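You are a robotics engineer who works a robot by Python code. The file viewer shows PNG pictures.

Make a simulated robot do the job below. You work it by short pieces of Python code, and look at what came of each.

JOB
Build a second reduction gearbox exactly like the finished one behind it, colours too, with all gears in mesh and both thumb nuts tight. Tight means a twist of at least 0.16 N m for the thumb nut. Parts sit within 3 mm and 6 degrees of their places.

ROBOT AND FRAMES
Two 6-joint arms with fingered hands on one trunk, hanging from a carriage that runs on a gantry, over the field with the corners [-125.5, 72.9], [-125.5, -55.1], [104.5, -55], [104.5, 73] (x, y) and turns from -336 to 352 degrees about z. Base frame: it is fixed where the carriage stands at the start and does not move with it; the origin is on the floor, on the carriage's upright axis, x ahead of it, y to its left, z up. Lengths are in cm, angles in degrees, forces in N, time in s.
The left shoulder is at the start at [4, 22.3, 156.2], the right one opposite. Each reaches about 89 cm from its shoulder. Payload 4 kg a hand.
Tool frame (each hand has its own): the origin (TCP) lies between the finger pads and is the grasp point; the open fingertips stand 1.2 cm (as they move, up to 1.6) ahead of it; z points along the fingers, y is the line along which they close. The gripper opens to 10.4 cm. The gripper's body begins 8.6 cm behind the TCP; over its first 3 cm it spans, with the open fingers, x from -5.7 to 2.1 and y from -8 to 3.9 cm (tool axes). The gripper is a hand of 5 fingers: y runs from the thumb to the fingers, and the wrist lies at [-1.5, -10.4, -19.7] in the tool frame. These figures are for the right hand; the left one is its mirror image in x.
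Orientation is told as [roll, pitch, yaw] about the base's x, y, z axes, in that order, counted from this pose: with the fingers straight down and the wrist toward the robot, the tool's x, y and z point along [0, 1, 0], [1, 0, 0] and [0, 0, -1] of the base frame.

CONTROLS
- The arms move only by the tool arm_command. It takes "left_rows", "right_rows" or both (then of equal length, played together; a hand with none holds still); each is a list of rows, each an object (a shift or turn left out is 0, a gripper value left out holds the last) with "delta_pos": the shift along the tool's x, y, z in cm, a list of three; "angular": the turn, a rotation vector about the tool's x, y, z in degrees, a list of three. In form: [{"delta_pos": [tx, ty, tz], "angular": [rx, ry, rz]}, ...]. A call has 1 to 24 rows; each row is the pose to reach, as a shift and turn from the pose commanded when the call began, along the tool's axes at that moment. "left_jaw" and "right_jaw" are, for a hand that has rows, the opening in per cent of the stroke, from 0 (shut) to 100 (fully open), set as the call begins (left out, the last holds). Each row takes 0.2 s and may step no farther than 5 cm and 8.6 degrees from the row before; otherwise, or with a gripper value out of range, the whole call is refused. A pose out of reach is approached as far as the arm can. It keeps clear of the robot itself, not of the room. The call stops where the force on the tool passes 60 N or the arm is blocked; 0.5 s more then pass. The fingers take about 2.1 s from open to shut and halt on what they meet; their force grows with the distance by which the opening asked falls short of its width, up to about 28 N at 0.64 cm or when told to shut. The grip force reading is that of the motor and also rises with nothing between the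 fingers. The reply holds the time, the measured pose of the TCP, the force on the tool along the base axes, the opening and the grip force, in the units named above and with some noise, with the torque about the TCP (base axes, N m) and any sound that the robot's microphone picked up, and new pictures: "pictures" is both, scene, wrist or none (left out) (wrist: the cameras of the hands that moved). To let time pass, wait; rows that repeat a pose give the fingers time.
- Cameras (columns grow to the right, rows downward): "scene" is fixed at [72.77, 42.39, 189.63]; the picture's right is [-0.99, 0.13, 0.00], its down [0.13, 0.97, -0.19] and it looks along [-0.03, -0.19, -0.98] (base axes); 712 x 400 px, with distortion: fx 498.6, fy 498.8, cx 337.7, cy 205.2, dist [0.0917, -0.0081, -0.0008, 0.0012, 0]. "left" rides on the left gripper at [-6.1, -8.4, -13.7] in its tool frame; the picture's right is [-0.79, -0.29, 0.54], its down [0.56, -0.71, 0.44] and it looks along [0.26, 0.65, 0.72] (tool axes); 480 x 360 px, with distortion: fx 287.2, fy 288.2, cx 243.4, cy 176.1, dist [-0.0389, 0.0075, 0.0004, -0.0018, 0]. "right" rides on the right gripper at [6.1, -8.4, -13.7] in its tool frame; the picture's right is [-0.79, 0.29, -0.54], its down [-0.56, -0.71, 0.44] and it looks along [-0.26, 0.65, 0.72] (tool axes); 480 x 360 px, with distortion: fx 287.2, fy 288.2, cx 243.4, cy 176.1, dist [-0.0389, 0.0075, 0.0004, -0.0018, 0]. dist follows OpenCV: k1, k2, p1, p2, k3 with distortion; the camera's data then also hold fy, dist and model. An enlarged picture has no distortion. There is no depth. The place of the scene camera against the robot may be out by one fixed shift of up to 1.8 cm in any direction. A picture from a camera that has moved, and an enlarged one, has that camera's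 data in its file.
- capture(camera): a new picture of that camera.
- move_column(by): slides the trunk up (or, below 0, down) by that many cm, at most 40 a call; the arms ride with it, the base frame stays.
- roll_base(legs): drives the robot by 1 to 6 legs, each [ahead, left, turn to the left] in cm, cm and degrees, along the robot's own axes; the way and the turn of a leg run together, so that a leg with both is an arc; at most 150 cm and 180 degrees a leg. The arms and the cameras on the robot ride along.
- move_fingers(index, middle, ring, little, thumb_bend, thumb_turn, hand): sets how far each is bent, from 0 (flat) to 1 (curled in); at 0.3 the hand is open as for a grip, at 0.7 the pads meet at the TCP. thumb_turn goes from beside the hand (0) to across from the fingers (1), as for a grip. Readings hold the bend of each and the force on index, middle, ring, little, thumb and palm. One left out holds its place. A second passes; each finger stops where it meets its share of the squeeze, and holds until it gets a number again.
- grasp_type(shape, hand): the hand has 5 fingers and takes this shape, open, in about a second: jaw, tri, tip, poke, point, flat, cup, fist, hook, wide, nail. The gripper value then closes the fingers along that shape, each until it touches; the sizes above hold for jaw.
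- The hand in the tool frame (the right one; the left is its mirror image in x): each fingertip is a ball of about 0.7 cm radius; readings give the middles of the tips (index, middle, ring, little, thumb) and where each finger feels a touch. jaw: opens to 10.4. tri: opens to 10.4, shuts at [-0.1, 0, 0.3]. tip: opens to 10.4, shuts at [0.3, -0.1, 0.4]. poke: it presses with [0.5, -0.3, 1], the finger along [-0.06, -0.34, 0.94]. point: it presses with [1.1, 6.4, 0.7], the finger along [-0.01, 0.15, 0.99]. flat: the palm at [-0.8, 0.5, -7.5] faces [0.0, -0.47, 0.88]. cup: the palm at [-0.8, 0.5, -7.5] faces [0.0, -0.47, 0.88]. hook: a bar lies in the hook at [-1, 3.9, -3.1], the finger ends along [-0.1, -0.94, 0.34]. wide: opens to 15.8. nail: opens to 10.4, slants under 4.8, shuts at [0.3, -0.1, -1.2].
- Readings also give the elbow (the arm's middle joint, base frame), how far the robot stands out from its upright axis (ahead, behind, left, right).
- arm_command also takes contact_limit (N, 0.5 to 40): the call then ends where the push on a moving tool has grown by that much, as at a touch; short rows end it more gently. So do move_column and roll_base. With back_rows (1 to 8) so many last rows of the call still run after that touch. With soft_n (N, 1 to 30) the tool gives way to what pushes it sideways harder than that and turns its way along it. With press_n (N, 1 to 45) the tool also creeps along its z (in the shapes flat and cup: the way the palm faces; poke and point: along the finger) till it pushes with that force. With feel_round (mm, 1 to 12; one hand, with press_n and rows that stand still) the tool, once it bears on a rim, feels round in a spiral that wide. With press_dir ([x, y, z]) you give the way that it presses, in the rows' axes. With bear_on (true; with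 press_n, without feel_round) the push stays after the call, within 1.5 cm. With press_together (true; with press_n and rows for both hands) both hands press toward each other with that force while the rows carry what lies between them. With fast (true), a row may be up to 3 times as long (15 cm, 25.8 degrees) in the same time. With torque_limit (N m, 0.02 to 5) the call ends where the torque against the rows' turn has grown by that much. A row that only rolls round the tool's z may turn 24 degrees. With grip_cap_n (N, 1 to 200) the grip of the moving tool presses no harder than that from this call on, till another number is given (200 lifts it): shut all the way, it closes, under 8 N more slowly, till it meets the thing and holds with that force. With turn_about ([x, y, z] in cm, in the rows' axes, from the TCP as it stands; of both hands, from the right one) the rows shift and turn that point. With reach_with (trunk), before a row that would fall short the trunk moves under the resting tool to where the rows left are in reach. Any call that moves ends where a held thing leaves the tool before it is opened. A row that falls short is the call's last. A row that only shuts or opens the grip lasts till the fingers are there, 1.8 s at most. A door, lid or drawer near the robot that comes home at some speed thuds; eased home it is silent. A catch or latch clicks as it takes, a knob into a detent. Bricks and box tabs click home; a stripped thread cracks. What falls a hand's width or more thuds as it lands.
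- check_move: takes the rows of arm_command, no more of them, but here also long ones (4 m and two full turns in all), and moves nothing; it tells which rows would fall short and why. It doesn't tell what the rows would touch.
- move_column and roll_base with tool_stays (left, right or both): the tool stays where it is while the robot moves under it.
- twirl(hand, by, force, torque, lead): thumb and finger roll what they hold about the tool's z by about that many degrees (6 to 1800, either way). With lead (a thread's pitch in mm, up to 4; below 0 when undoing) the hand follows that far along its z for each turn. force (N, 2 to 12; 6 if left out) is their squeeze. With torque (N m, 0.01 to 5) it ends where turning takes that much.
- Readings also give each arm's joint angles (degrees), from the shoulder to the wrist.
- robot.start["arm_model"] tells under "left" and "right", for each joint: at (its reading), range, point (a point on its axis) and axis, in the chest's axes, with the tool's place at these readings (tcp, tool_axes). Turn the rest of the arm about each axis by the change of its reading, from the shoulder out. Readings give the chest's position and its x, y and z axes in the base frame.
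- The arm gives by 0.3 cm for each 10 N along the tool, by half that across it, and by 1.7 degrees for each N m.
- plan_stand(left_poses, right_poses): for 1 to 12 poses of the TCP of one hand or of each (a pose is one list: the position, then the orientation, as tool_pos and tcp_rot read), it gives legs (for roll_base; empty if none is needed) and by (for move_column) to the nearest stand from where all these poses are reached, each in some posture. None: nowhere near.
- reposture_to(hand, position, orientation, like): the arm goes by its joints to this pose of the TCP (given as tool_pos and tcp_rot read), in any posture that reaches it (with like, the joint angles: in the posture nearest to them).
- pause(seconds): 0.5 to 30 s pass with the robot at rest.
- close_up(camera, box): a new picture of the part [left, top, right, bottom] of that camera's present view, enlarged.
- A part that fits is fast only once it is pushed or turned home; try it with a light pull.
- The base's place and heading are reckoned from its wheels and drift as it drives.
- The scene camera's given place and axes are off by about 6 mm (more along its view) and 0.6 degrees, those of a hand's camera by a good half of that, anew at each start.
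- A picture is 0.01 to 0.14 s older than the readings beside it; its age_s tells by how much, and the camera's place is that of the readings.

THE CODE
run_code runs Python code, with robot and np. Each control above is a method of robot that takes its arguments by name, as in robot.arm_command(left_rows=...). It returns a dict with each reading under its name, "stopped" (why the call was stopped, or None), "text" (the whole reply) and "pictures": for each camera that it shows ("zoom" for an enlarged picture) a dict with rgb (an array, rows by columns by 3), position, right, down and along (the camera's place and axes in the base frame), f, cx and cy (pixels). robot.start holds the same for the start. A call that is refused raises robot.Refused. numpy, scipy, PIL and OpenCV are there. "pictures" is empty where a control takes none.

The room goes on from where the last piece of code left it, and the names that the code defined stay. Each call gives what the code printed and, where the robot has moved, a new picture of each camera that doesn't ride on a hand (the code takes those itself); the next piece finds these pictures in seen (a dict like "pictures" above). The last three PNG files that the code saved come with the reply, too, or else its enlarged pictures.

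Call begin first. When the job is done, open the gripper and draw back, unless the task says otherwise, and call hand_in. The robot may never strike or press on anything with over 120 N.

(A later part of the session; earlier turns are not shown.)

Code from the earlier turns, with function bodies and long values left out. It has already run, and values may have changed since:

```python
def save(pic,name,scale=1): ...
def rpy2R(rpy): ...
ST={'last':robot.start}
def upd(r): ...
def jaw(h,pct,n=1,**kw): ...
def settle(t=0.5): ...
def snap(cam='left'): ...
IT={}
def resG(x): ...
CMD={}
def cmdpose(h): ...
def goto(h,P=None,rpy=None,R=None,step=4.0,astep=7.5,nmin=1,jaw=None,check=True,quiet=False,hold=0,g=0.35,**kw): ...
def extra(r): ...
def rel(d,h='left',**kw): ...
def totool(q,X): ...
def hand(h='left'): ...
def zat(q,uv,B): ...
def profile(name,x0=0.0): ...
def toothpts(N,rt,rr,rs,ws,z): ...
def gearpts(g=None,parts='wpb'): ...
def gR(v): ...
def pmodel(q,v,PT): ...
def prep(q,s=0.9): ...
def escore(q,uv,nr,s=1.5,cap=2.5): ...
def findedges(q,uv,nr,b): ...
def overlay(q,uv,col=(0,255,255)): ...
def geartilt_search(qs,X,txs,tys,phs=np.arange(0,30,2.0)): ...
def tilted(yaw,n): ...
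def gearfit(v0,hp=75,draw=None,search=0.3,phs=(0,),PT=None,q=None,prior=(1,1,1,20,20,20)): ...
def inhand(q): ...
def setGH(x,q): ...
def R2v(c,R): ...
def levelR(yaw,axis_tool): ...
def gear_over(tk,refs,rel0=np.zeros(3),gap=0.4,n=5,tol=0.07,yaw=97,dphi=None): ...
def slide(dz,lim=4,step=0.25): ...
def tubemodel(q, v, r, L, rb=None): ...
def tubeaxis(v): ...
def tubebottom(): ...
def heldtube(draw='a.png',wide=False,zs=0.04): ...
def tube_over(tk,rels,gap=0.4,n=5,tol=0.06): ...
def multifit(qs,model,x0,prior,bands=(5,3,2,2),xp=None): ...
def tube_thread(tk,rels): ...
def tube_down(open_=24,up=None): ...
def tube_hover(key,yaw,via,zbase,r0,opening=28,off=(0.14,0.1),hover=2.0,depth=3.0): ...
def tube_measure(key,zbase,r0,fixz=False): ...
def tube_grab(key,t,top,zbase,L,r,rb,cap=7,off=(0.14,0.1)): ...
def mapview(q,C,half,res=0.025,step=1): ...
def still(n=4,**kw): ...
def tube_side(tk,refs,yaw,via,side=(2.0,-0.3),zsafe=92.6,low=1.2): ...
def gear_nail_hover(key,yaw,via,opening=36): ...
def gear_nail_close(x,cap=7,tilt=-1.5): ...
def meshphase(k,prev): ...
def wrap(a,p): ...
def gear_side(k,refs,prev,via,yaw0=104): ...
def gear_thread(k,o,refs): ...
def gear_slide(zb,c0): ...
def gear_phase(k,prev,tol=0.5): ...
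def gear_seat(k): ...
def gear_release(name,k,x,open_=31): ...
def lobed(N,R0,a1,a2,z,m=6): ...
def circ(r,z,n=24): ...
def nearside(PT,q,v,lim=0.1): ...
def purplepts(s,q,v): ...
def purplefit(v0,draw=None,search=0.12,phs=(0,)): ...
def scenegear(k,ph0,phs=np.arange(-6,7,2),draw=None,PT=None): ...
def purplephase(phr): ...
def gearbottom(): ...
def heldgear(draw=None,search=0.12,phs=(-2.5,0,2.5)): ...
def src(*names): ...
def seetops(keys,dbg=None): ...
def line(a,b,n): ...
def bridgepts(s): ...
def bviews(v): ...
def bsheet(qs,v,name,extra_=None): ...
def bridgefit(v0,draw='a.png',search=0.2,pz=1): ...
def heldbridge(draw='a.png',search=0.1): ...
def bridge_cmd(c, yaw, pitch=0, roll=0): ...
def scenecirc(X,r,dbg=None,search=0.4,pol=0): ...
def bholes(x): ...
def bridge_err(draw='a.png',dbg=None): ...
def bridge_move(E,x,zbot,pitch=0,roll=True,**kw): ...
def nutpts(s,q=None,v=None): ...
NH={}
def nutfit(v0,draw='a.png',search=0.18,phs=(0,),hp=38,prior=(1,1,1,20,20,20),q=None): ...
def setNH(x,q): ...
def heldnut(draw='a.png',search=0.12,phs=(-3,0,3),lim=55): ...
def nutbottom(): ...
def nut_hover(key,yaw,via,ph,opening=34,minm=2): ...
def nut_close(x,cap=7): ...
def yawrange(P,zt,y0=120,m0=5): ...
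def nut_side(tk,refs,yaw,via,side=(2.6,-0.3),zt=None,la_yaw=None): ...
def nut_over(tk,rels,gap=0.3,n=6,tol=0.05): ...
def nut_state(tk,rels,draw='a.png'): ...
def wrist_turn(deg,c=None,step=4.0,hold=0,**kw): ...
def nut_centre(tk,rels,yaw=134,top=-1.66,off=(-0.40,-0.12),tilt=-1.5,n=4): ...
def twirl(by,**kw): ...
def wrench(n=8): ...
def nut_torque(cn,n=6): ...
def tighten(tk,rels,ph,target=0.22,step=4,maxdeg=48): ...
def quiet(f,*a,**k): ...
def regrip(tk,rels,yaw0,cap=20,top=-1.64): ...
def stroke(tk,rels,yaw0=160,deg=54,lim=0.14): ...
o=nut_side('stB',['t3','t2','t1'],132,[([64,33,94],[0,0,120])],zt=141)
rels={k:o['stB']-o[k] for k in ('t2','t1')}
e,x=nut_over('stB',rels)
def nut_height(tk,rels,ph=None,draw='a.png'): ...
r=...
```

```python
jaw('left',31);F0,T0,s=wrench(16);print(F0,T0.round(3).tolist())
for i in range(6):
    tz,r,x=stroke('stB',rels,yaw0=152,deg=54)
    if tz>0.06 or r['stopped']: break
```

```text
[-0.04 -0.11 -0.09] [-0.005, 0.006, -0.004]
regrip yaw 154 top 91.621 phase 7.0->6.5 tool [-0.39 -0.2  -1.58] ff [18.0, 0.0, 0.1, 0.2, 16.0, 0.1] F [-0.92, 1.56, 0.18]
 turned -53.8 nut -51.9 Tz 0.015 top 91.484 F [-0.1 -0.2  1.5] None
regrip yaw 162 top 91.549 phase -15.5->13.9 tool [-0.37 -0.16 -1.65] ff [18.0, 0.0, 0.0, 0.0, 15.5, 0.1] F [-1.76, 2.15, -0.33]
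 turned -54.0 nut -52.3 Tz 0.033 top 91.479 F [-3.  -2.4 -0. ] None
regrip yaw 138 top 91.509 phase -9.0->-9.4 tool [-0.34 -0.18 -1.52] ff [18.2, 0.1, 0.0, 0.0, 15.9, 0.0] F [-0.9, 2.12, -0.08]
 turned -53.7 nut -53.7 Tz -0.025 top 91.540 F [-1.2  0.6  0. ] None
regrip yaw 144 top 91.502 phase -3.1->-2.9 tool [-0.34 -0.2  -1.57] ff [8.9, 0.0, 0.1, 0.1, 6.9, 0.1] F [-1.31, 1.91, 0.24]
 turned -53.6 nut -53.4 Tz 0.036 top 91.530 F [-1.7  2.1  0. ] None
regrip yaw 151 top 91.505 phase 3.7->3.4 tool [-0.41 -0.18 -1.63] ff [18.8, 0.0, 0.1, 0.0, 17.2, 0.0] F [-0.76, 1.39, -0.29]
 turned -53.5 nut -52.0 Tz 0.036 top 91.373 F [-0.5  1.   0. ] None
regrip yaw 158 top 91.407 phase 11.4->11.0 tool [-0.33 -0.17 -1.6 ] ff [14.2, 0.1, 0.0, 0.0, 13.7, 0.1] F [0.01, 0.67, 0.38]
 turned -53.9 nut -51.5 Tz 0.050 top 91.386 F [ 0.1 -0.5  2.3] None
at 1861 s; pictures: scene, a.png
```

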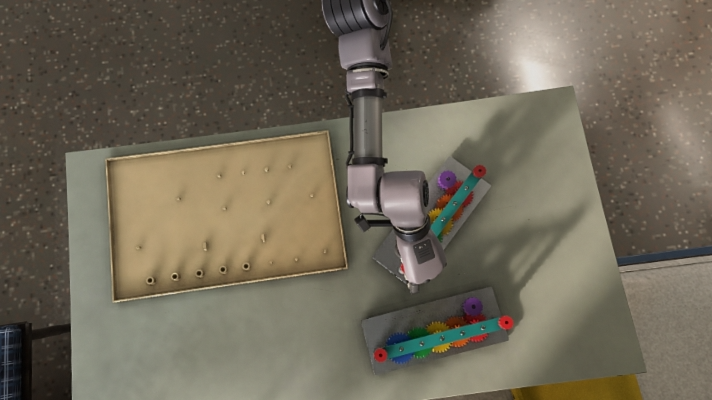

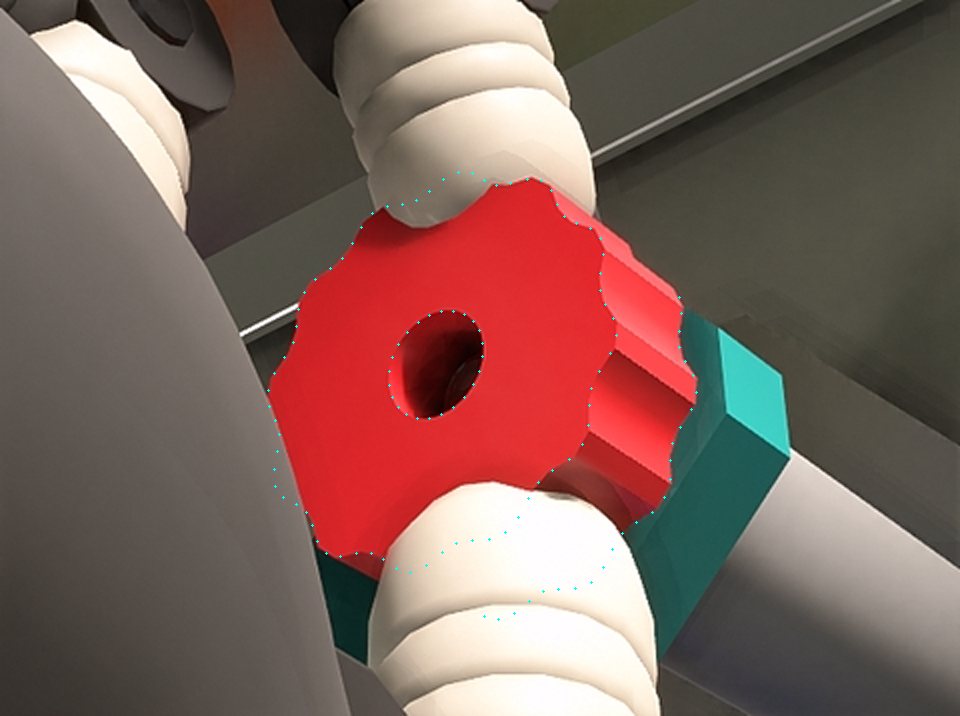

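```python
def stroke(tk,rels,yaw0=150,deg=45,lim=0.14,top=-1.76):
    Pn,x,q=regrip(tk,rels,yaw0,top=top);cn=totool(q,Pn-[0,0,0.45]);y0=ST['last']['left_tcp_rot'][2]
    r=quiet(wrist_turn,deg,c=cn,step=3,torque_limit=lim);tz,F=nut_torque(cn);dy=wrap(ST['last']['left_tcp_rot'][2]-y0,360)
    Pn,x2,q=quiet(nut_height,tk,rels);dph=dy+wrap(x2[5]-x[5]-dy,30)
    print(' turned %.1f nut %.1f Tz %.3f top %.3f'%(dy,dph,tz,Pn[2]),'tool',totool(q,Pn),'F',F.round(1),r['stopped']);return tz,r,x2
NH['ztop']=91.47
for i in range(5):
    tz,r,x=stroke('stB',rels,yaw0=152,deg=42)
    if tz>0.07 or r['stopped']: break
```

```text
regrip yaw 167 top 91.480 phase -10.3->-10.3 tool [-0.37 -0.23 -1.64] ff [16.8, 0.0, 0.1, 0.0, 16.3, 0.1] F [-0.72, 1.93, 0.33]
 turned -37.9 nut -30.7 Tz 0.183 top 91.409 tool [-0.37 -0.21 -1.6 ] F [0.7 0.5 0. ] stopped in row 14 (left hand): the torque grew by the amount asked; the commanded pose is now the measured one
at 1874 s; pictures: scene, a.png
```

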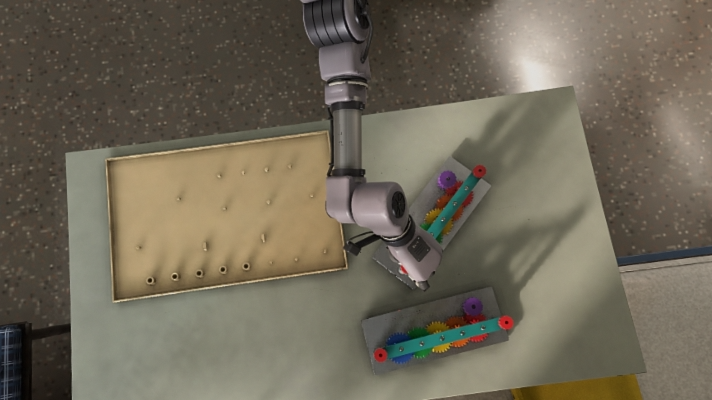

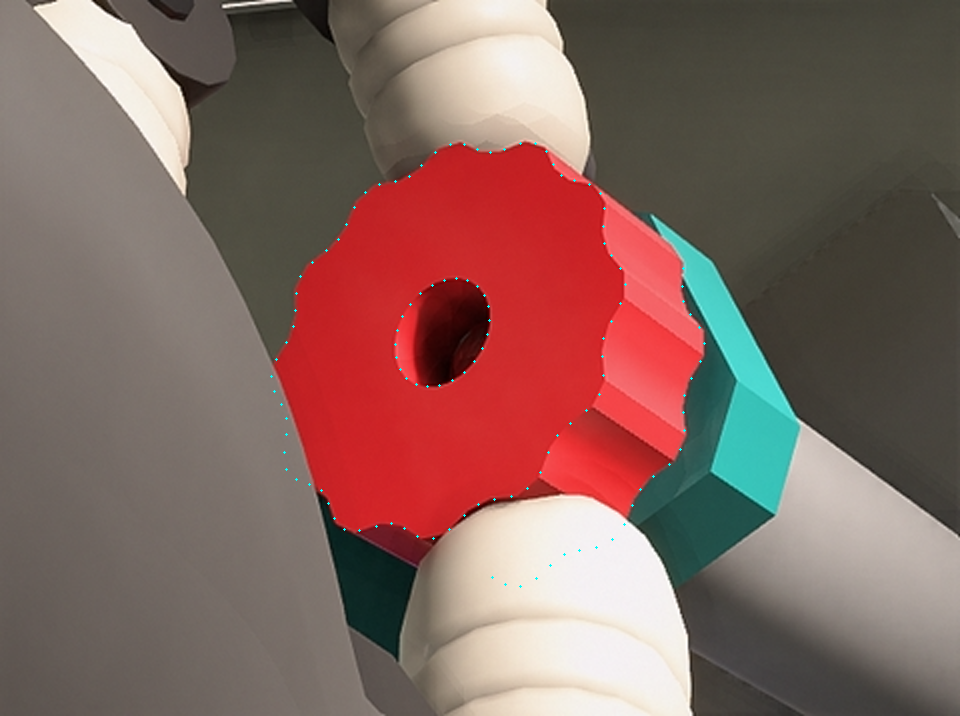

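```python
ph,log=tighten('stB',rels,x[5],target=0.225,step=2.5,maxdeg=12.5)
Pn,x,q=nut_height('stB',rels,ph=ph);tz,F=nut_torque(totool(q,Pn-[0,0,0.45]),12);print('Tz %.3f'%tz,F);hand()
```

```text
tops {'t2': [-0.06, 0.08], 't3': [-0.05, 0.1]}
 nut [59.13 36.99 91.41  0.    0.   19.06] n 96 tool c [-0.37 -0.21 -1.6 ] axis [ 0.01 -0.04  1.  ]
 nut top z 91.408 side miss [0.01 0.01] phase 19.1 tool [-0.37 -0.21 -1.6 ]
 nut [59.18 36.96 91.41  0.    0.   18.05] n 100 tool c [-0.35 -0.21 -1.58] axis [ 0.01 -0.04  1.  ]
turn 2.5 yaw 126.0 Tz 0.312 nut 18.1 (-1.0) F [0.8 0.1 0.3] ff [17.5, 0.0, 0.0, 0.0, 19.1, 0.0] None
 tops {'t2': [-0.02, 0.06], 't3': [-0.02, 0.07]}
 nut [59.18 36.96 91.41  0.    0.   18.02] n 98 tool c [-0.35 -0.21 -1.58] axis [ 0.01 -0.04  1.  ]
 nut top z 91.388 side miss [0.   0.01] phase 18.0 tool [-0.34 -0.2  -1.56]
Tz 0.341 [1.89 0.99 0.24]
tips [[-0.68, 1.49, -1.26], [0.99, -0.13, -5.87]] [-0.04, -1.98, -1.27] touch [[-0.75, 1.08, -0.81], None, None, None, [0.29, -1.35, -0.79]] ff [17.4, 0.1, 0.1, 0.0, 19.1, 0.1] F [1.97, 1.42, 0.44]
at 1884 s; pictures: scene, a.png
```

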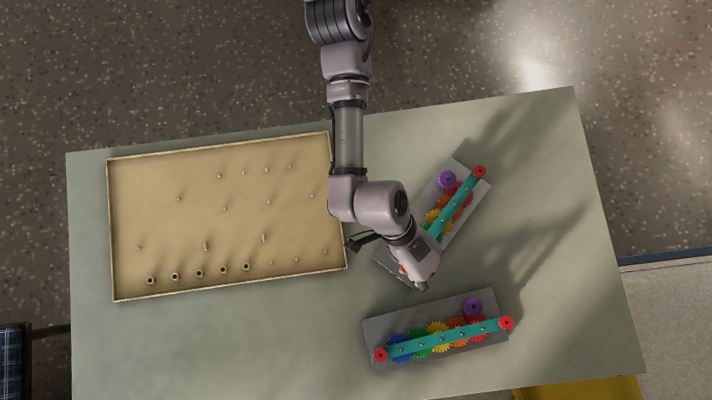

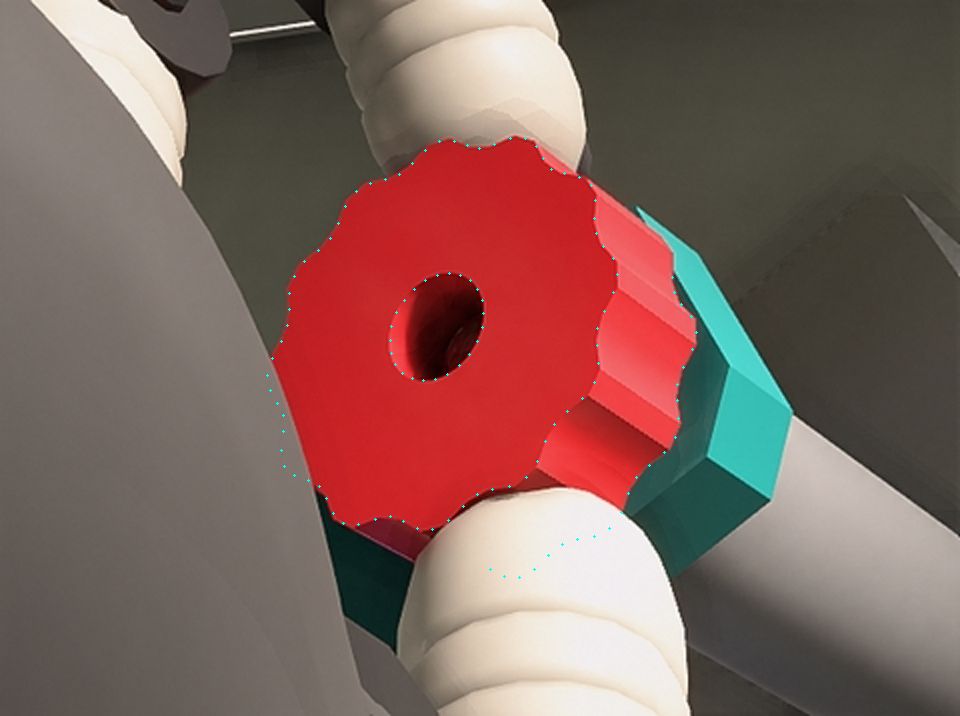

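```python
r=jaw('left',33);extra(r);settle(1);hand();Pn,x,q=nut_height('stB',rels,ph=ph);relsB=rels
r=rel([0,0,7],step=0.6,contact_limit=4)
upd(robot.grasp_type(shape='tri',hand='left'));jaw('left',38);settle();hand()
def tri_centre(Pw,ph,yaw,top,off=(0.14,0.05),n=4,first=False):
    Rt=rpy2R([0,0,yaw])
    if first: goto('left',Pw-Rt@np.r_[off,top],R=Rt,step=1.0,astep=5,quiet=True)
    for i in range(n):
        settle();x,nn,q=nutfit(np.r_[Pw,0,0,ph],search=0.3,phs=(-3,0,3),prior=(1,1,0.15,0.002,0.002,20));t=totool(q,x[:3])
        if nn<55: raise RuntimeError('poor')
        if (np.linalg.norm(t[:2]-off)<0.08 and abs(t[2]-top)<0.08) or i==n-1: break
        pc,Rc=cmdpose('left');goto('left',pc+Rc@t-Rt@np.r_[off,top],R=Rt,step=0.4,astep=4,g=0,quiet=True,check=False,contact_limit=4)
    return x,q
PB=np.r_[Pn[:2],91.45];phB=x[5]
x,q=tri_centre(PB,phB,138,1.6,first=True,n=2);x,q=tri_centre(PB,phB,138,0.0);hand();save(snap(),'b.png',2)
```

```text
tips [[-0.81, 2.35, -1.22], [1.01, -0.25, -4.81]] [0.05, -2.57, -1.35] touch None ff [0.0, 0.0, 0.1, 0.0, 0.0, 0.1] F [-0.26, 0.04, -0.04]
 tops {'t2': [-0.06, 0.06], 't3': [-0.06, 0.06]}
 nut [59.11 36.96 91.39  0.    0.   16.51] n 103 tool c [-0.39 -0.2  -1.56] axis [ 0.01 -0.04  1.  ]
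 nut top z 91.401 side miss [0.01 0.01] phase 16.5 tool [-0.39 -0.21 -1.57]
left pos [58.68, 36.99, 96.94] rot [-0.6, -2.0, 125.5] F [0.2, -0.4, 0.8] w 3.49 g 0.0 ff [0.1, 0.0, 0.0, 0.0, 0.1, 0.0] stop None
tips [[-0.79, 2.74, 0.34], [1.03, 2.73, 0.44]] [-0.02, -2.67, 0.31] touch None ff [0.0, 0.0, 0.1, 0.0, 0.0, 0.1] F [-0.05, -0.32, 0.22]
 nut [59.27 36.86 91.38  0.    0.   16.79] n 115 tool c [0.21 0.03 1.66] axis [-0.  0.  1.]
 nut [59.28 36.87 91.38  0.    0.   16.91] n 115 tool c [0.21 0.03 1.66] axis [-0.  0.  1.]
 nut [59.22 36.98 91.43  0.    0.   16.72] n 110 tool c [ 0.19  0.11 -0.07] axis [-0.  0.  1.]
tips [[-0.79, 2.74, 0.34], [1.03, 2.73, 0.44]] [-0.02, -2.67, 0.31] touch None ff [0.1, 0.1, 0.0, 0.1, 0.1, 0.1] F [0.03, -0.08, 0.19]
at 1898 s; pictures: scene, a.png, b.png
```

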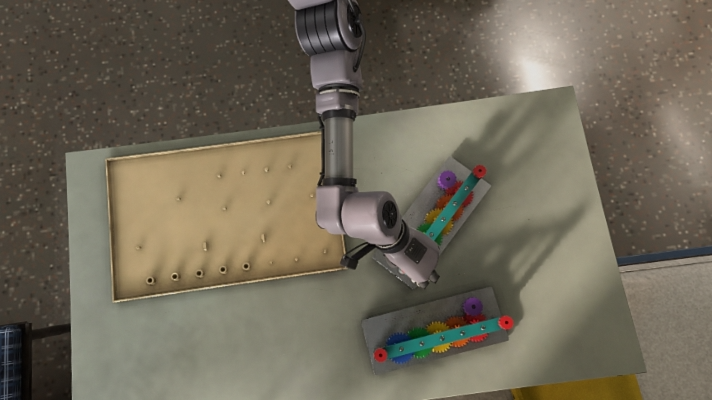

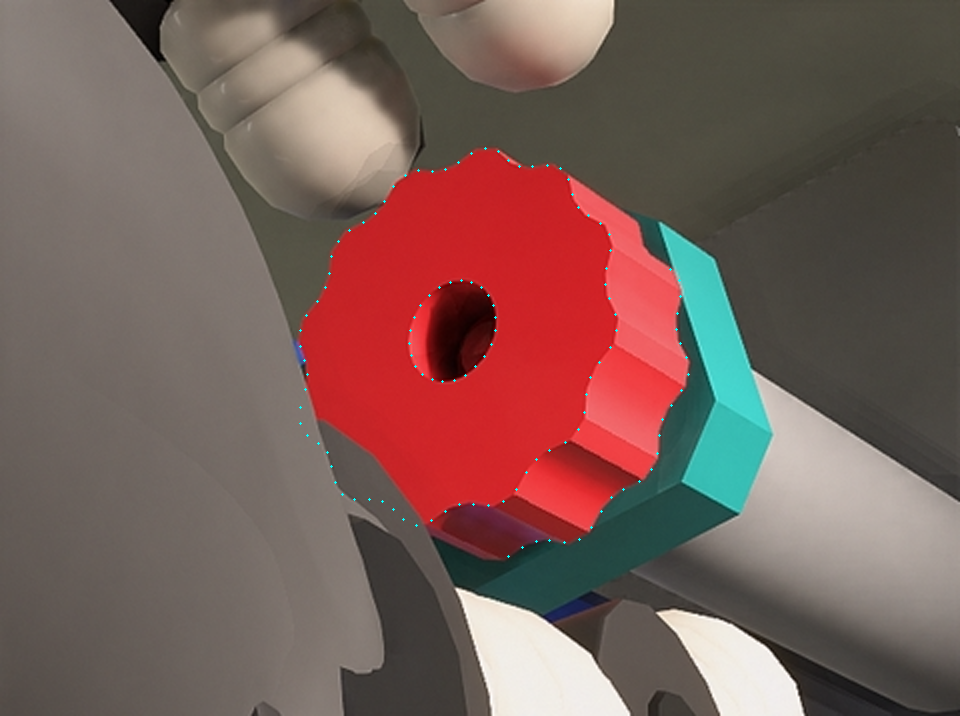

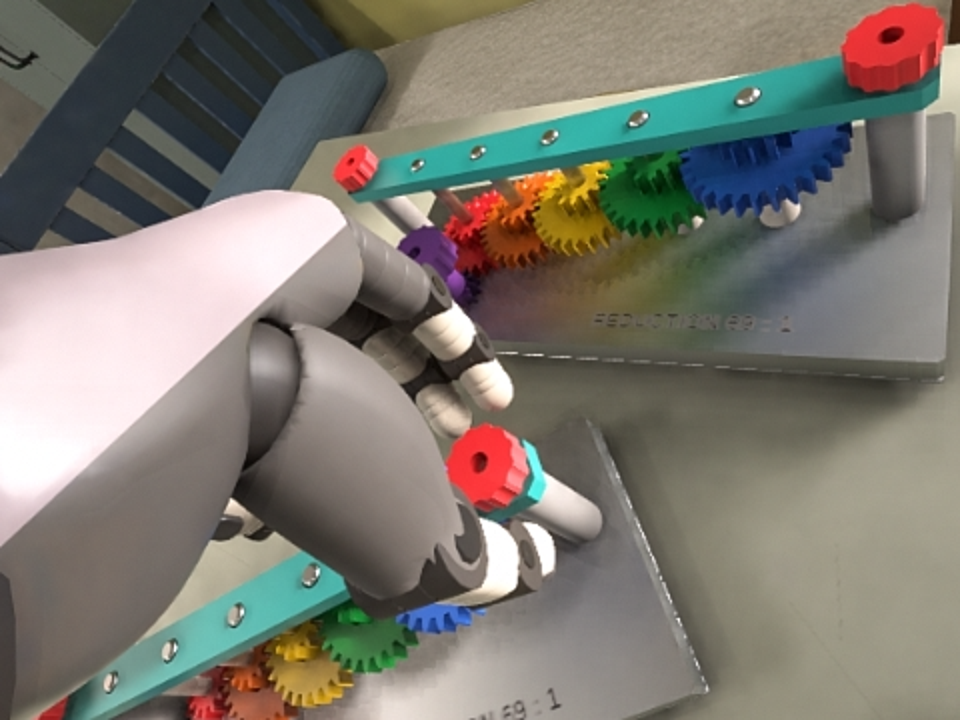

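```python
F0,T0,s=wrench(16);print(F0,T0.round(3).tolist())
jaw('left',0,grip_cap_n=22);settle(2);hand()
def tighten3(Pw,ph,target=0.23,step=3,maxdeg=24):
    x,n,q=quiet(nutfit,np.r_[Pw,0,0,ph],search=0.3,phs=(-4,-2,0,2,4),prior=(1,1,0.002,0.002,0.002,20));print('start phase %.1f'%x[5],'tool',totool(q,x[:3]));ph=x[5];Pw=x[:3].copy()
    cn=totool(q,Pw-[0,0,0.45]);tot=0;tz,F=nut_torque(cn);print('Tz0 %.3f'%tz,F)
    while tot<maxdeg:
        st=step if tz<0.13 else 1.5
        p,R=cmdpose('left');ax=R.T@np.array([0,0,-1.])
        r=upd(robot.arm_command(left_rows=[dict(delta_pos=[0,0,0],angular=(ax*st*(i+1)/3).tolist()) for i in range(3)],turn_about=[float(a) for a in cn],torque_limit=0.2));CMD['left']=None;extra(r);tot+=st
        tz,F=nut_torque(cn,8);x,n,q=quiet(nutfit,np.r_[Pw,0,0,ph-st/2],search=0.18,phs=(-3,-1.5,0,1.5,3),prior=(1,1,0.002,0.002,0.002,20));dph=x[5]-ph;ph=x[5];L=ST['last']
        print('turn',tot,'yaw %.1f'%L['left_tcp_rot'][2],'Tz %.3f'%tz,'nut %.1f (%.1f) n%d'%(ph,dph,n),'F',F.round(1),'ff',[L['left_finger forces'][i] for i in (0,1,4)],'touch z',[None if t is None else t[2] for t in [L['left_touch'][i] for i in (0,1,4)]],r['stopped'])
        if tz>=target or r['stopped'] or np.linalg.norm(F)>9: break
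    return ph,tz
phB,tz=tighten3(x[:3],x[5],maxdeg=18)
```

```text
[ 0.04 -0.06  0.06] [0.011, -0.005, 0.006]
tips [[-0.69, 1.49, 0.37], [0.96, 1.73, 0.38]] [0.04, -1.48, 0.16] touch [[-0.45, 1.21, 0.38], [0.85, 1.3, 0.38], None, None, [0.05, -0.95, 0.29]] ff [8.1, 7.5, 0.0, 0.0, 13.4, 0.0] F [-0.12, 2.03, -0.08]
start phase 16.7 tool [ 0.23  0.08 -0.08]
Tz0 -0.019 [-0.08  1.78 -0.03]
turn 3 yaw 135.2 Tz -0.014 nut 16.7 (-0.0) n76 F [2.  1.4 0. ] ff [10.6, 9.9, 20.8] touch z [0.4, 0.34, 0.28] None
turn 6 yaw 132.3 Tz 0.074 nut 15.4 (-1.3) n76 F [ 2.1  2.2 -0. ] ff [9.3, 11.5, 22.8] touch z [0.4, 0.28, 0.3] None
turn 9 yaw 129.2 Tz 0.050 nut 12.2 (-3.2) n77 F [3.7 2.7 0. ] ff [9.6, 13.0, 22.9] touch z [0.43, 0.41, 0.26] None
turn 12 yaw 126.3 Tz 0.074 nut 9.5 (-2.7) n77 F [2.2 2.3 0.1] ff [9.4, 13.4, 22.5] touch z [0.4, 0.43, 0.24] None
turn 15 yaw 123.2 Tz 0.068 nut 6.6 (-2.9) n79 F [2.  1.8 0.1] ff [9.1, 13.4, 22.5] touch z [0.4, 0.37, 0.33] None
turn 18 yaw 120.3 Tz 0.063 nut 4.2 (-2.4) n81 F [ 2.5  2.2 -0. ] ff [9.9, 12.6, 21.7] touch z [0.46, 0.43, 0.33] None
at 1942 s; pictures: scene, a.png
```

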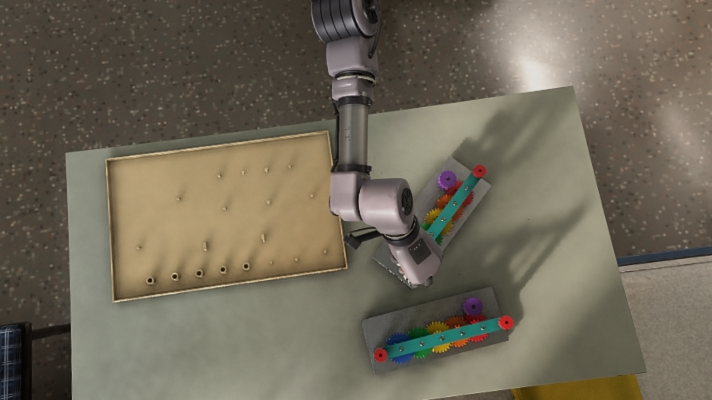

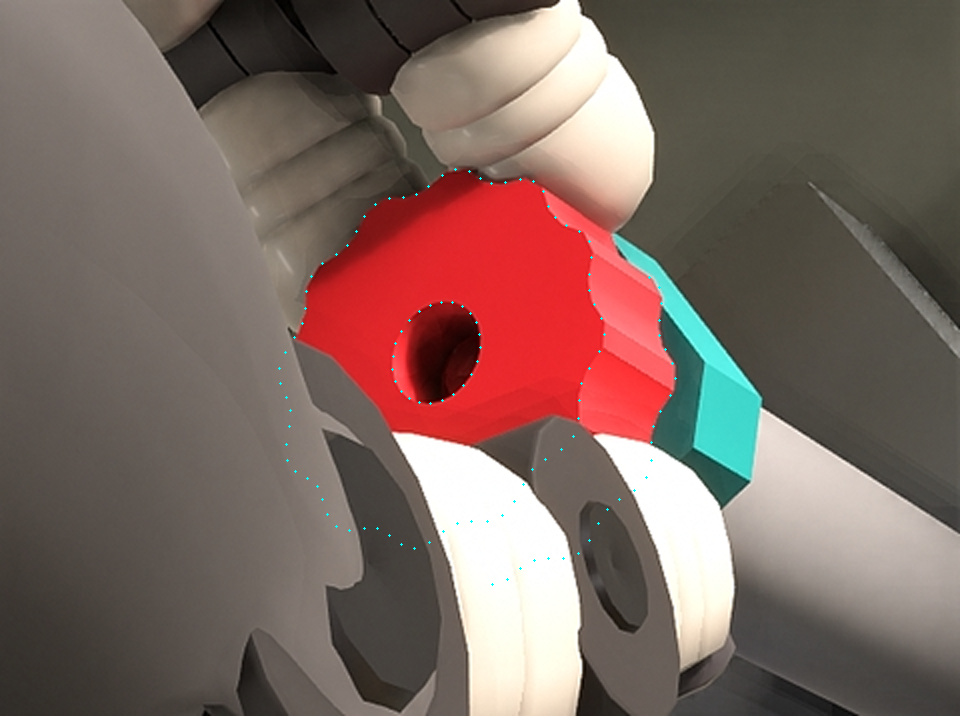

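```python
def regrip3(Pw,ph,yaw=154,cap=22):
    jaw('left',36);settle();x,n,q=quiet(nutfit,np.r_[Pw,0,0,ph],search=0.3,phs=(-4,-2,0,2,4),prior=(1,1,0.002,0.002,0.002,20));print('released phase %.1f -> %.1f'%(ph,x[5]))
    d=ST['last']['left_tcp_rot'][2]%360-yaw
    if abs(d)>2: quiet(wrist_turn,d,c=totool(q,x[:3]),step=6)
    x,q=quiet(tri_centre,Pw,x[5],yaw,-0.03,off=(0.17,0.1),n=3);jaw('left',0,grip_cap_n=cap);settle(2.5);hand();return x
def tighten3(Pw,ph,target=0.23,step=3,maxdeg=24):
    x,n,q=quiet(nutfit,np.r_[Pw,0,0,ph],search=0.3,phs=(-4,-2,0,2,4),prior=(1,1,0.002,0.002,0.002,20));print('start phase %.1f'%x[5],'tool',totool(q,x[:3]));ph=x[5];Pw=x[:3].copy()
    cn=totool(q,Pw-[0,0,0.45]);tot=0;tz,F=nut_torque(cn);print('Tz0 %.3f'%tz,F);dph=0;last=1
    while tot<maxdeg:
        st=step if tz<0.13 and (tot==0 or -dph>0.6*last) else 3 if tz<0.13 or -dph>0.75*last else 1.5
        if tot==0: st=3
        last=st;p,R=cmdpose('left');ax=R.T@np.array([0,0,-1.])
        r=upd(robot.arm_command(left_rows=[dict(delta_pos=[0,0,0],angular=(ax*st*(i+1)/4).tolist()) for i in range(4)],turn_about=[float(a) for a in cn],torque_limit=0.2));CMD['left']=None;extra(r);tot+=st
        tz,F=nut_torque(cn,8);x,n,q=quiet(nutfit,np.r_[Pw,0,0,ph-st*0.6],search=0.18,phs=(-4,-2,0,2,4),prior=(1,1,0.002,0.002,0.002,20));dph=x[5]-ph;ph=x[5];L=ST['last']
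        print('turn',tot,'yaw %.1f'%L['left_tcp_rot'][2],'Tz %.3f'%tz,'nut %.1f (%.1f) n%d'%(ph,dph,n),'F',F.round(1),'ff',[L['left_finger forces'][i] for i in (0,1,4)],'touch z',[None if t is None else t[2] for t in [L['left_touch'][i] for i in (0,1,4)]],r['stopped'])
        if tz>=target or r['stopped'] or np.linalg.norm(F)>9: break
    return ph,tz
PB=np.r_[59.22,36.95,91.43];x=regrip3(PB,phB);phB,tz=tighten3(PB,x[5],step=6,maxdeg=36)
```

```text
released phase 4.2 -> 4.4
tips [[-0.7, 1.42, 0.37], [1.0, 1.86, 0.39]] [0.08, -1.5, 0.2] touch [[-0.23, 1.19, 0.38], [1.27, 1.57, 1.09], None, None, [0.04, -0.97, 0.19]] ff [7.9, 11.4, 0.0, 0.0, 18.0, 0.1] F [-0.04, 3.1, 0.03]
start phase 4.3 tool [0.37 0.05 0.02]
Tz0 -0.161 [-0.43  3.24  0.07]
turn 3 yaw 150.9 Tz -0.103 nut 4.4 (0.1) n77 F [-1.   5.3 -0. ] ff [7.3, 14.2, 19.6] touch z [0.41, 0.96, 0.13] None
turn 6 yaw 148.4 Tz 0.015 nut 4.2 (-0.2) n62 F [ 1.4  2.4 -0. ] ff [6.8, 15.8, 19.5] touch z [0.28, 0.34, 0.2] None
turn 9 yaw 145.1 Tz 0.083 nut 2.6 (-1.6) n59 F [2.7 1.6 1.7] ff [6.5, 16.7, 21.1] touch z [0.23, 0.45, 0.15] None
turn 12 yaw 142.3 Tz 0.088 nut -0.1 (-2.7) n57 F [ 2.   2.1 -0.1] ff [5.9, 16.3, 20.5] touch z [0.31, 0.38, 0.19] None
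turn 18 yaw 136.2 Tz 0.102 nut -4.3 (-4.2) n57 F [2.9 0.8 1.6] ff [6.0, 14.8, 22.9] touch z [0.48, 0.33, 0.25] None
turn 24 yaw 130.1 Tz 0.056 nut -12.7 (-8.4) n66 F [ 2.4  3.7 -0.1] ff [7.4, 15.1, 20.3] touch z [0.7, 0.27, 0.04] None
turn 30 yaw 124.5 Tz 0.105 nut -16.3 (-3.6) n58 F [2.1 2.4 0.2] ff [6.6, 14.4, 20.1] touch z [0.53, 0.32, 0.11] None
turn 33 yaw 121.5 Tz 0.109 nut -18.3 (-2.0) n60 F [ 2.   1.9 -0.1] ff [6.7, 14.0, 19.8] touch z [0.52, 0.37, 0.17] None
turn 39 yaw 115.2 Tz 0.119 nut -24.1 (-5.8) n59 F [2.6 2.4 0. ] ff [6.4, 15.8, 21.8] touch z [0.51, 0.32, 0.17] None
at 2001 s; pictures: scene, a.png
```

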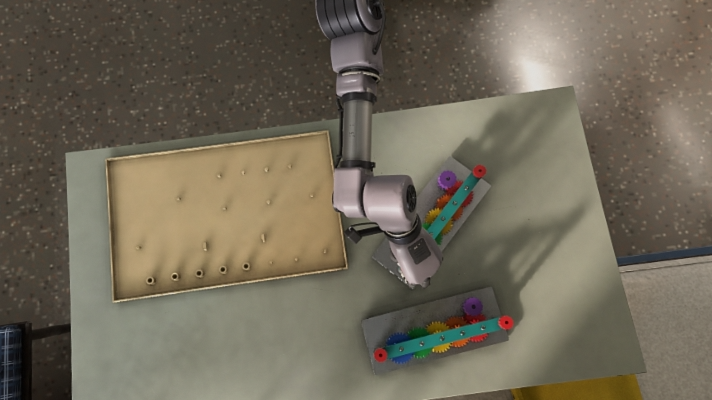

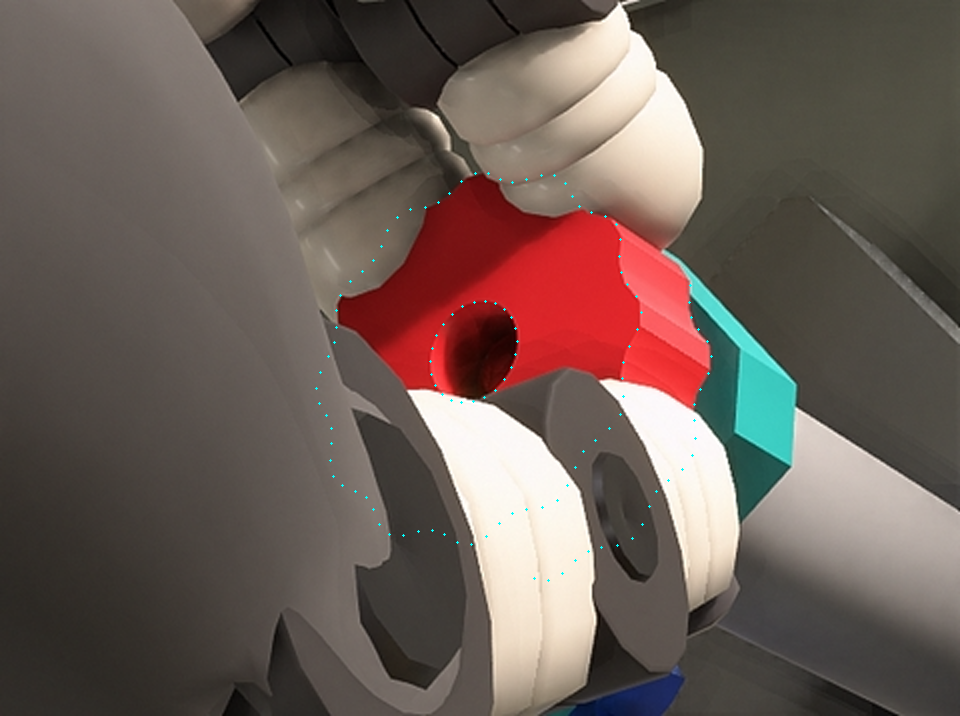

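```python
def regrip3(Pw,ph,yaw=144,cap=22):
    jaw('left',36);settle();x,n,q=quiet(nutfit,np.r_[Pw,0,0,ph],search=0.3,phs=(-4,-2,0,2,4),prior=(1,1,0.002,0.002,0.002,20));print('released phase %.1f -> %.1f'%(ph,x[5]))
    d=ST['last']['left_tcp_rot'][2]%360-yaw
    if abs(d)>2: quiet(wrist_turn,d,c=totool(q,x[:3]),step=6)
    x,q=quiet(tri_centre,Pw,x[5],yaw,-0.1,off=(0.08,0.05),n=4);jaw('left',0,grip_cap_n=cap);settle(2.5);hand();return x
x=regrip3(PB,phB);phB,tz=tighten3(PB,x[5],step=6,maxdeg=33)
```

```text
released phase -24.1 -> -24.1
tips [[-0.68, 1.57, 0.35], [0.98, 1.73, 0.38]] [-0.1, -1.64, 0.37] touch [[-0.4, 1.12, 0.36], [1.12, 1.42, 0.91], None, None, [0.13, -1.07, 0.35]] ff [9.2, 13.7, 0.1, 0.1, 21.6, 0.1] F [0.61, 1.12, 0.42]
start phase -24.3 tool [ 0.18  0.07 -0.08]
Tz0 -0.062 [0.89 1.33 0.52]
turn 3 yaw 140.9 Tz -0.051 nut -24.1 (0.2) n83 F [ 0.6  2.5 -0. ] ff [10.2, 13.1, 20.6] touch z [0.46, 0.79, 0.21] None
turn 6 yaw 137.9 Tz 0.025 nut -24.7 (-0.6) n85 F [0.1 0.1 0.1] ff [8.7, 12.9, 20.2] touch z [0.35, 0.63, 0.38] None
turn 9 yaw 135.3 Tz 0.118 nut -25.1 (-0.4) n83 F [ 0.9 -1.4  2.5] ff [9.2, 14.0, 22.7] touch z [0.42, 0.46, 0.26] None
turn 12 yaw 132.4 Tz 0.148 nut -26.8 (-1.7) n83 F [ 0.5 -0.8  2.4] ff [9.6, 15.4, 22.4] touch z [0.39, 0.36, 0.34] None
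turn 13.5 yaw 130.6 Tz 0.142 nut -28.3 (-1.5) n84 F [0.1 0.4 0.1] ff [9.8, 14.1, 21.7] touch z [0.42, 0.23, 0.19] None
turn 16.5 yaw 127.7 Tz 0.145 nut -31.0 (-2.7) n86 F [ 0.2 -0.6  0. ] ff [9.5, 13.8, 21.9] touch z [0.43, 0.25, 0.3] None
turn 19.5 yaw 124.9 Tz 0.142 nut -33.6 (-2.6) n80 F [-0.3 -2.2  0.9] ff [8.9, 12.8, 21.4] touch z [0.41, 0.31, 0.27] None
turn 22.5 yaw 121.8 Tz 0.137 nut -35.1 (-1.6) n84 F [ 0.1 -0.4 -0.1] ff [10.1, 13.4, 22.2] touch z [0.43, 0.32, 0.3] None
turn 24.0 yaw 120.4 Tz 0.205 nut -35.6 (-0.4) n88 F [0.7 0.1 0.3] ff [10.2, 12.9, 21.5] touch z [0.41, 0.31, 0.3] None
turn 25.5 yaw 118.9 Tz 0.131 nut -37.7 (-2.2) n81 F [-0.3 -0.7  0.4] ff [10.0, 12.3, 20.6] touch z [0.4, 0.34, 0.28] None
turn 28.5 yaw 115.8 Tz 0.160 nut -39.3 (-1.6) n82 F [-2.   0.   2.1] ff [10.4, 15.1, 22.2] touch z [0.43, 0.35, 0.32] None
turn 30.0 yaw 114.4 Tz 0.187 nut -40.4 (-1.0) n82 F [ 0.1 -0.2  0.2] ff [10.2, 14.4, 22.4] touch z [0.37, 0.32, 0.33] None
turn 31.5 yaw 112.9 Tz 0.198 nut -41.2 (-0.8) n83 F [ 0.2 -0.2  0.1] ff [10.3, 14.6, 22.7] touch z [0.42, 0.29, 0.36] None
turn 33.0 yaw 111.6 Tz 0.195 nut -41.2 (0.0) n85 F [-1.3 -0.3  1.3] ff [9.8, 15.5, 22.1] touch z [0.43, 0.28, 0.3] None
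at 2084 s; pictures: scene, a.png
```

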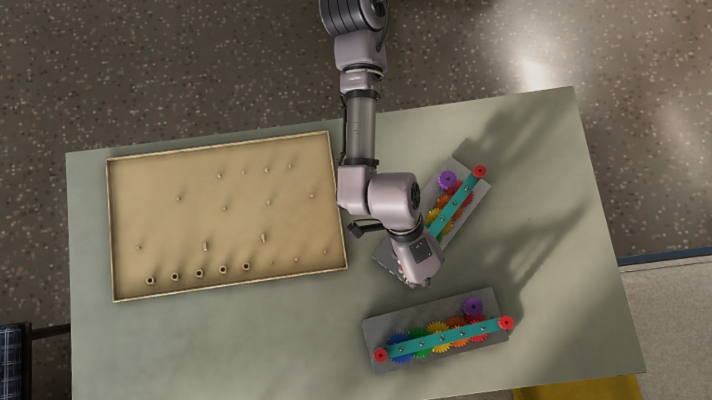

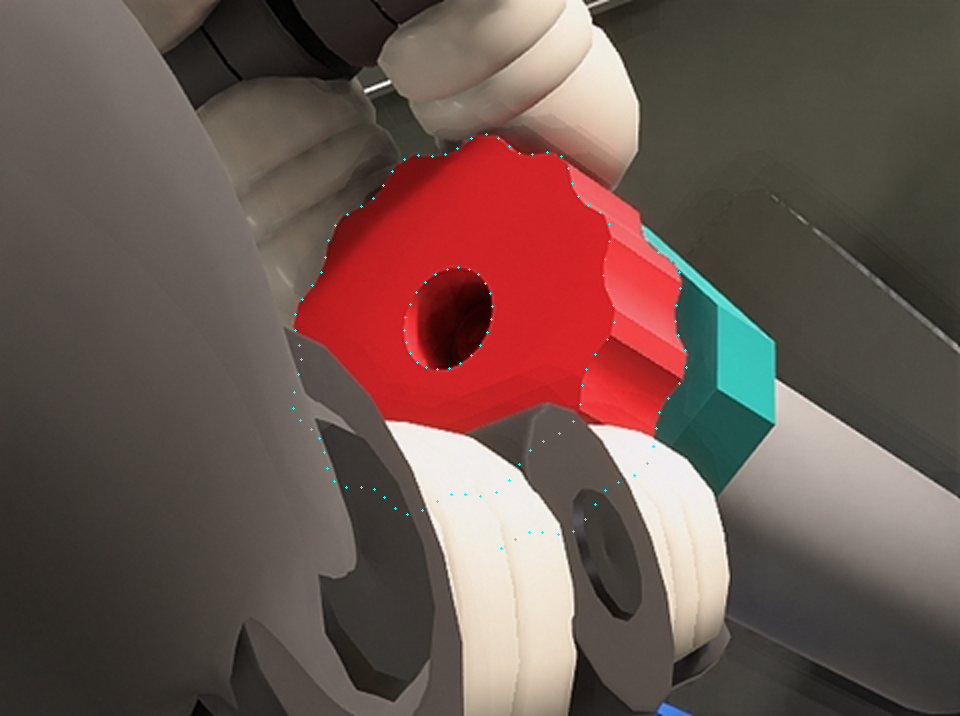

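```python
def tighten4(Pw,ph,target=0.22,maxdeg=27,ymin=110):
    x,n,q=quiet(nutfit,np.r_[Pw,0,0,ph],search=0.3,phs=(-4,-2,0,2,4),prior=(1,1,0.002,0.002,0.002,20));print('start phase %.1f'%x[5],'tool',totool(q,x[:3]));ph=x[5];Pw=x[:3].copy()
    cn=totool(q,Pw-[0,0,0.45]);tot=0;tz,F=nut_torque(cn);print('Tz0 %.3f'%tz,F);run=[]
    while tot<maxdeg and ST['last']['left_tcp_rot'][2]%360>ymin:
        st=3 if tz<0.15 else 2
        p,R=cmdpose('left');ax=R.T@np.array([0,0,-1.])
        r=upd(robot.arm_command(left_rows=[dict(delta_pos=[0,0,0],angular=(ax*st*(i+1)/4).tolist()) for i in range(4)],turn_about=[float(a) for a in cn],torque_limit=0.2));CMD['left']=None;extra(r);tot+=st
        tz,F=nut_torque(cn,8);x,n,q=quiet(nutfit,np.r_[Pw,0,0,ph-st*0.6],search=0.18,phs=(-4,-2,0,2,4),prior=(1,1,0.002,0.002,0.002,20));dph=x[5]-ph;ph=x[5];L=ST['last']
        print('turn',tot,'yaw %.1f'%L['left_tcp_rot'][2],'Tz %.3f'%tz,'nut %.1f (%.1f) n%d'%(ph,dph,n),'F',F.round(1),'ff',[L['left_finger forces'][i] for i in (0,1,4)],'touch z',[None if t is None else t[2] for t in [L['left_touch'][i] for i in (0,1,4)]],r['stopped'])
        run.append(tz)
        if (len(run)>=3 and min(run[-3:])>=target-0.012) or tz>=target+0.05 or r['stopped'] or np.linalg.norm(F)>9: break
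    return ph,tz
x=regrip3(PB,phB,yaw=138);phB,tz=tighten4(PB,x[5])
```

```text
released phase -41.2 -> -42.3
tips [[-0.7, 1.59, 0.4], [0.94, 1.46, 0.27]] [0.01, -1.57, 0.29] touch [[-0.43, 1.24, 0.47], [0.79, 1.19, 0.49], None, None, [0.07, -1.05, 0.26]] ff [9.6, 7.9, 0.0, 0.0, 16.3, 0.1] F [-0.02, 0.94, 0.04]
start phase -42.3 tool [ 0.02  0.03 -0.05]
Tz0 0.022 [ 0.09  0.96 -0.19]
turn 3 yaw 135.2 Tz 0.126 nut -42.9 (-0.5) n84 F [ 1.8 -0.2  0. ] ff [11.1, 9.8, 21.6] touch z [0.41, 0.29, 0.29] None
turn 6 yaw 132.3 Tz 0.136 nut -45.9 (-3.1) n83 F [-0.4  1.5 -0. ] ff [11.9, 11.6, 21.1] touch z [0.42, 0.35, 0.18] None
turn 9 yaw 129.5 Tz 0.200 nut -47.6 (-1.7) n82 F [ 0.5 -0.   0. ] ff [11.9, 12.0, 22.5] touch z [0.48, 0.31, 0.2] None
turn 11 yaw 127.5 Tz 0.201 nut -47.8 (-0.1) n83 F [-0.1 -1.5  0.1] ff [10.2, 13.1, 22.4] touch z [0.44, 0.29, 0.2] None
turn 13 yaw 125.3 Tz 0.166 nut -52.7 (-4.9) n87 F [-1.   0.2 -0. ] ff [11.0, 13.0, 21.6] touch z [0.4, 0.22, 0.17] None
turn 15 yaw 123.2 Tz 0.127 nut -54.5 (-1.9) n85 F [ 1.1 -2.   0.4] ff [10.5, 11.2, 21.5] touch z [0.36, 0.26, 0.32] None
turn 18 yaw 120.3 Tz 0.159 nut -55.0 (-0.5) n85 F [ 0.1  0.3 -0.1] ff [11.3, 11.8, 20.7] touch z [0.45, 0.33, 0.34] None
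turn 20 yaw 118.2 Tz 0.153 nut -55.2 (-0.1) n84 F [ 0.5  0.7 -0. ] ff [10.4, 12.0, 21.5] touch z [0.42, 0.34, 0.17] None
turn 22 yaw 116.2 Tz 0.137 nut -54.9 (0.3) n81 F [ 2. -0. -0.] ff [10.9, 10.3, 21.2] touch z [0.35, 0.35, 0.17] None
turn 25 yaw 113.1 Tz 0.046 nut -54.7 (0.2) n89 F [ 0.4 -1.5  0. ] ff [11.1, 9.6, 19.5] touch z [0.39, 0.31, 0.2] None
turn 28 yaw 110.0 Tz 0.073 nut -54.3 (0.5) n88 F [-2.4 -2.   0. ] ff [10.8, 10.1, 19.4] touch z [0.37, 0.28, 0.33] None
at 2155 s; pictures: scene, a.png
```

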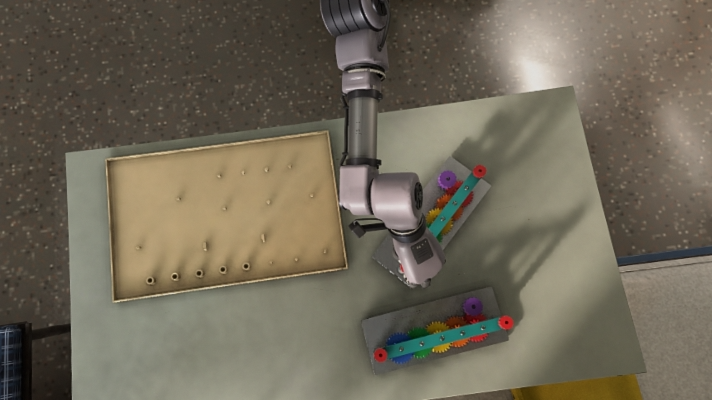

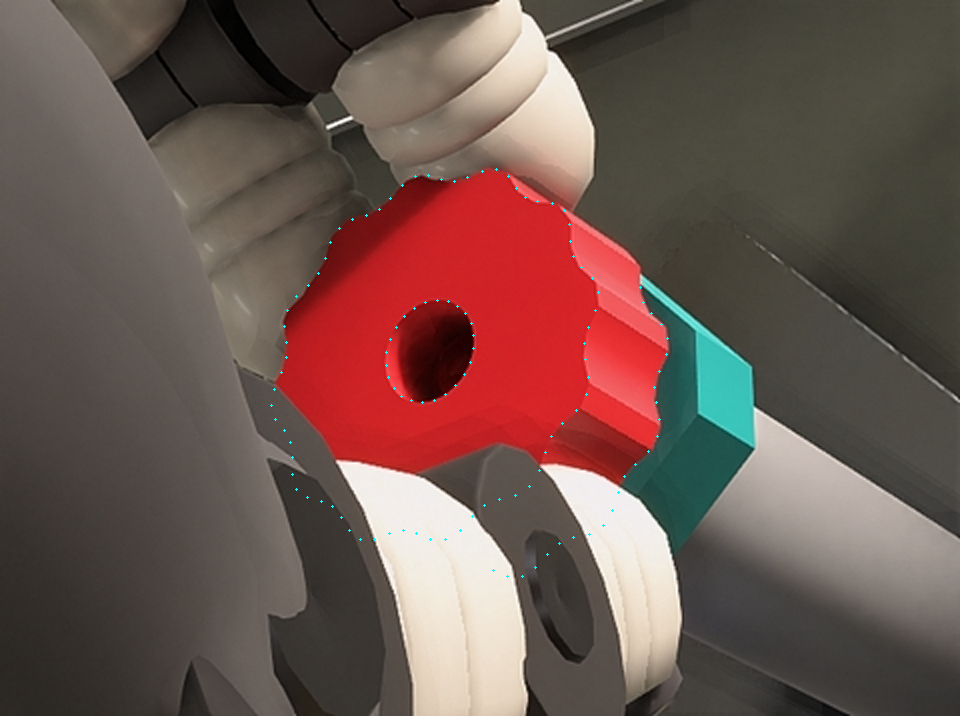

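```python
def extra(r):
    for l in r['text'].split('\n'):
        k=l.split(':')[0]
        if not (k.startswith(('left_','right_')) or k in ('time','trunk travel left (down, up)','robot x, y, heading','stands out','chest position','chest axes','fingers rolled','strokes','stopped','pictures') or not l.strip()): print('!!',l[:200])
yaw=136+wrap(phB+15-1.5-136,30);print(yaw)
x=regrip3(PB,phB,yaw=yaw,cap=200);phB,tz=tighten4(PB,x[5],target=0.225)
```

```text
139.22397796703734
released phase -54.3 -> -54.4
tips [[-0.64, 1.42, 0.47], [1.06, 1.49, 0.38]] [0.12, -1.59, 0.27] touch [[-0.45, 1.08, 0.55], [1.03, 1.25, 0.68], None, None, [-0.02, -1.14, 0.27]] ff [14.6, 14.9, 0.0, 0.0, 25.1, 0.1] F [-0.62, 2.08, 0.27]
start phase -54.6 tool [ 0.11 -0.05 -0.11]
Tz0 -0.093 [-0.81  1.99  0.43]
!! left joints allow a turn about the tool's z of: [90.0, -40.0]
turn 3 yaw 136.4 Tz -0.022 nut -54.3 (0.3) n85 F [-0.7 -2.1  0.5] ff [14.1, 15.6, 27.8] touch z [0.43, 0.51, 0.32] None
!! left joints allow a turn about the tool's z of: [80.0, -40.0]
turn 6 yaw 133.5 Tz 0.115 nut -54.8 (-0.5) n85 F [-0.2 -0.3  0.1] ff [15.0, 15.4, 27.0] touch z [0.44, 0.36, 0.26] None
!! left joints allow a turn about the tool's z of: [80.0, -50.0]
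turn 9 yaw 130.5 Tz 0.201 nut -56.0 (-1.1) n86 F [-2.6  0.5  0. ] ff [15.2, 16.4, 26.7] touch z [0.38, 0.39, 0.18] None
!! left joints allow a turn about the tool's z of: [80.0, -50.0]
turn 11 yaw 128.8 Tz 0.202 nut -57.9 (-1.9) n86 F [ 2.4 -0.7  0.7] ff [14.6, 14.9, 29.1] touch z [0.4, 0.36, 0.22] None
!! left joints allow a turn about the tool's z of: [80.0, -50.0]
turn 13 yaw 126.8 Tz 0.215 nut -59.6 (-1.8) n87 F [-0.3  0.   0.1] ff [14.9, 16.0, 28.0] touch z [0.46, 0.43, 0.3] None
!! left joints allow a turn about the tool's z of: [70.0, -50.0]
turn 15 yaw 124.8 Tz 0.206 nut -61.6 (-1.9) n86 F [ 0.1  2.2 -0.1] ff [15.9, 15.9, 27.5] touch z [0.34, 0.42, 0.24] None
!! left joints allow a turn about the tool's z of: [70.0, -50.0]
turn 17 yaw 122.2 Tz 0.169 nut -65.0 (-3.5) n86 F [ 2.5 -0.2  0.3] ff [14.9, 14.7, 28.7] touch z [0.32, 0.4, 0.31] None
!! left joints allow a turn about the tool's z of: [70.0, -60.0]
turn 19 yaw 120.4 Tz 0.163 nut -67.1 (-2.1) n83 F [0.2 0.3 0.1] ff [14.8, 16.1, 28.2] touch z [0.44, 0.38, 0.15] None
!! left joints allow a turn about the tool's z of: [70.0, -60.0]
turn 21 yaw 118.6 Tz 0.146 nut -68.9 (-1.8) n84 F [ 0.1 -1.   2.4] ff [14.5, 15.6, 28.1] touch z [0.38, 0.43, 0.3] None
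!! left joints allow a turn about the tool's z of: [60.0, -60.0]
turn 24 yaw 115.5 Tz 0.195 nut -70.2 (-1.3) n88 F [-0.3 -0.2  0.2] ff [16.1, 15.4, 28.6] touch z [0.41, 0.42, 0.24] None
!! left joints allow a turn about the tool's z of: [60.0, -60.0]
turn 26 yaw 113.6 Tz 0.209 nut -72.5 (-2.3) n87 F [-0.4 -1.2  0.9] ff [16.2, 15.6, 29.4] touch z [0.35, 0.36, 0.31] None
!! left joints allow a turn about the tool's z of: [60.0, -70.0]
turn 28 yaw 111.7 Tz 0.213 nut -74.4 (-1.8) n93 F [0.2 0.2 0. ] ff [16.6, 15.2, 28.7] touch z [0.43, 0.34, 0.29] None
at 2229 s; pictures: scene, a.png
```

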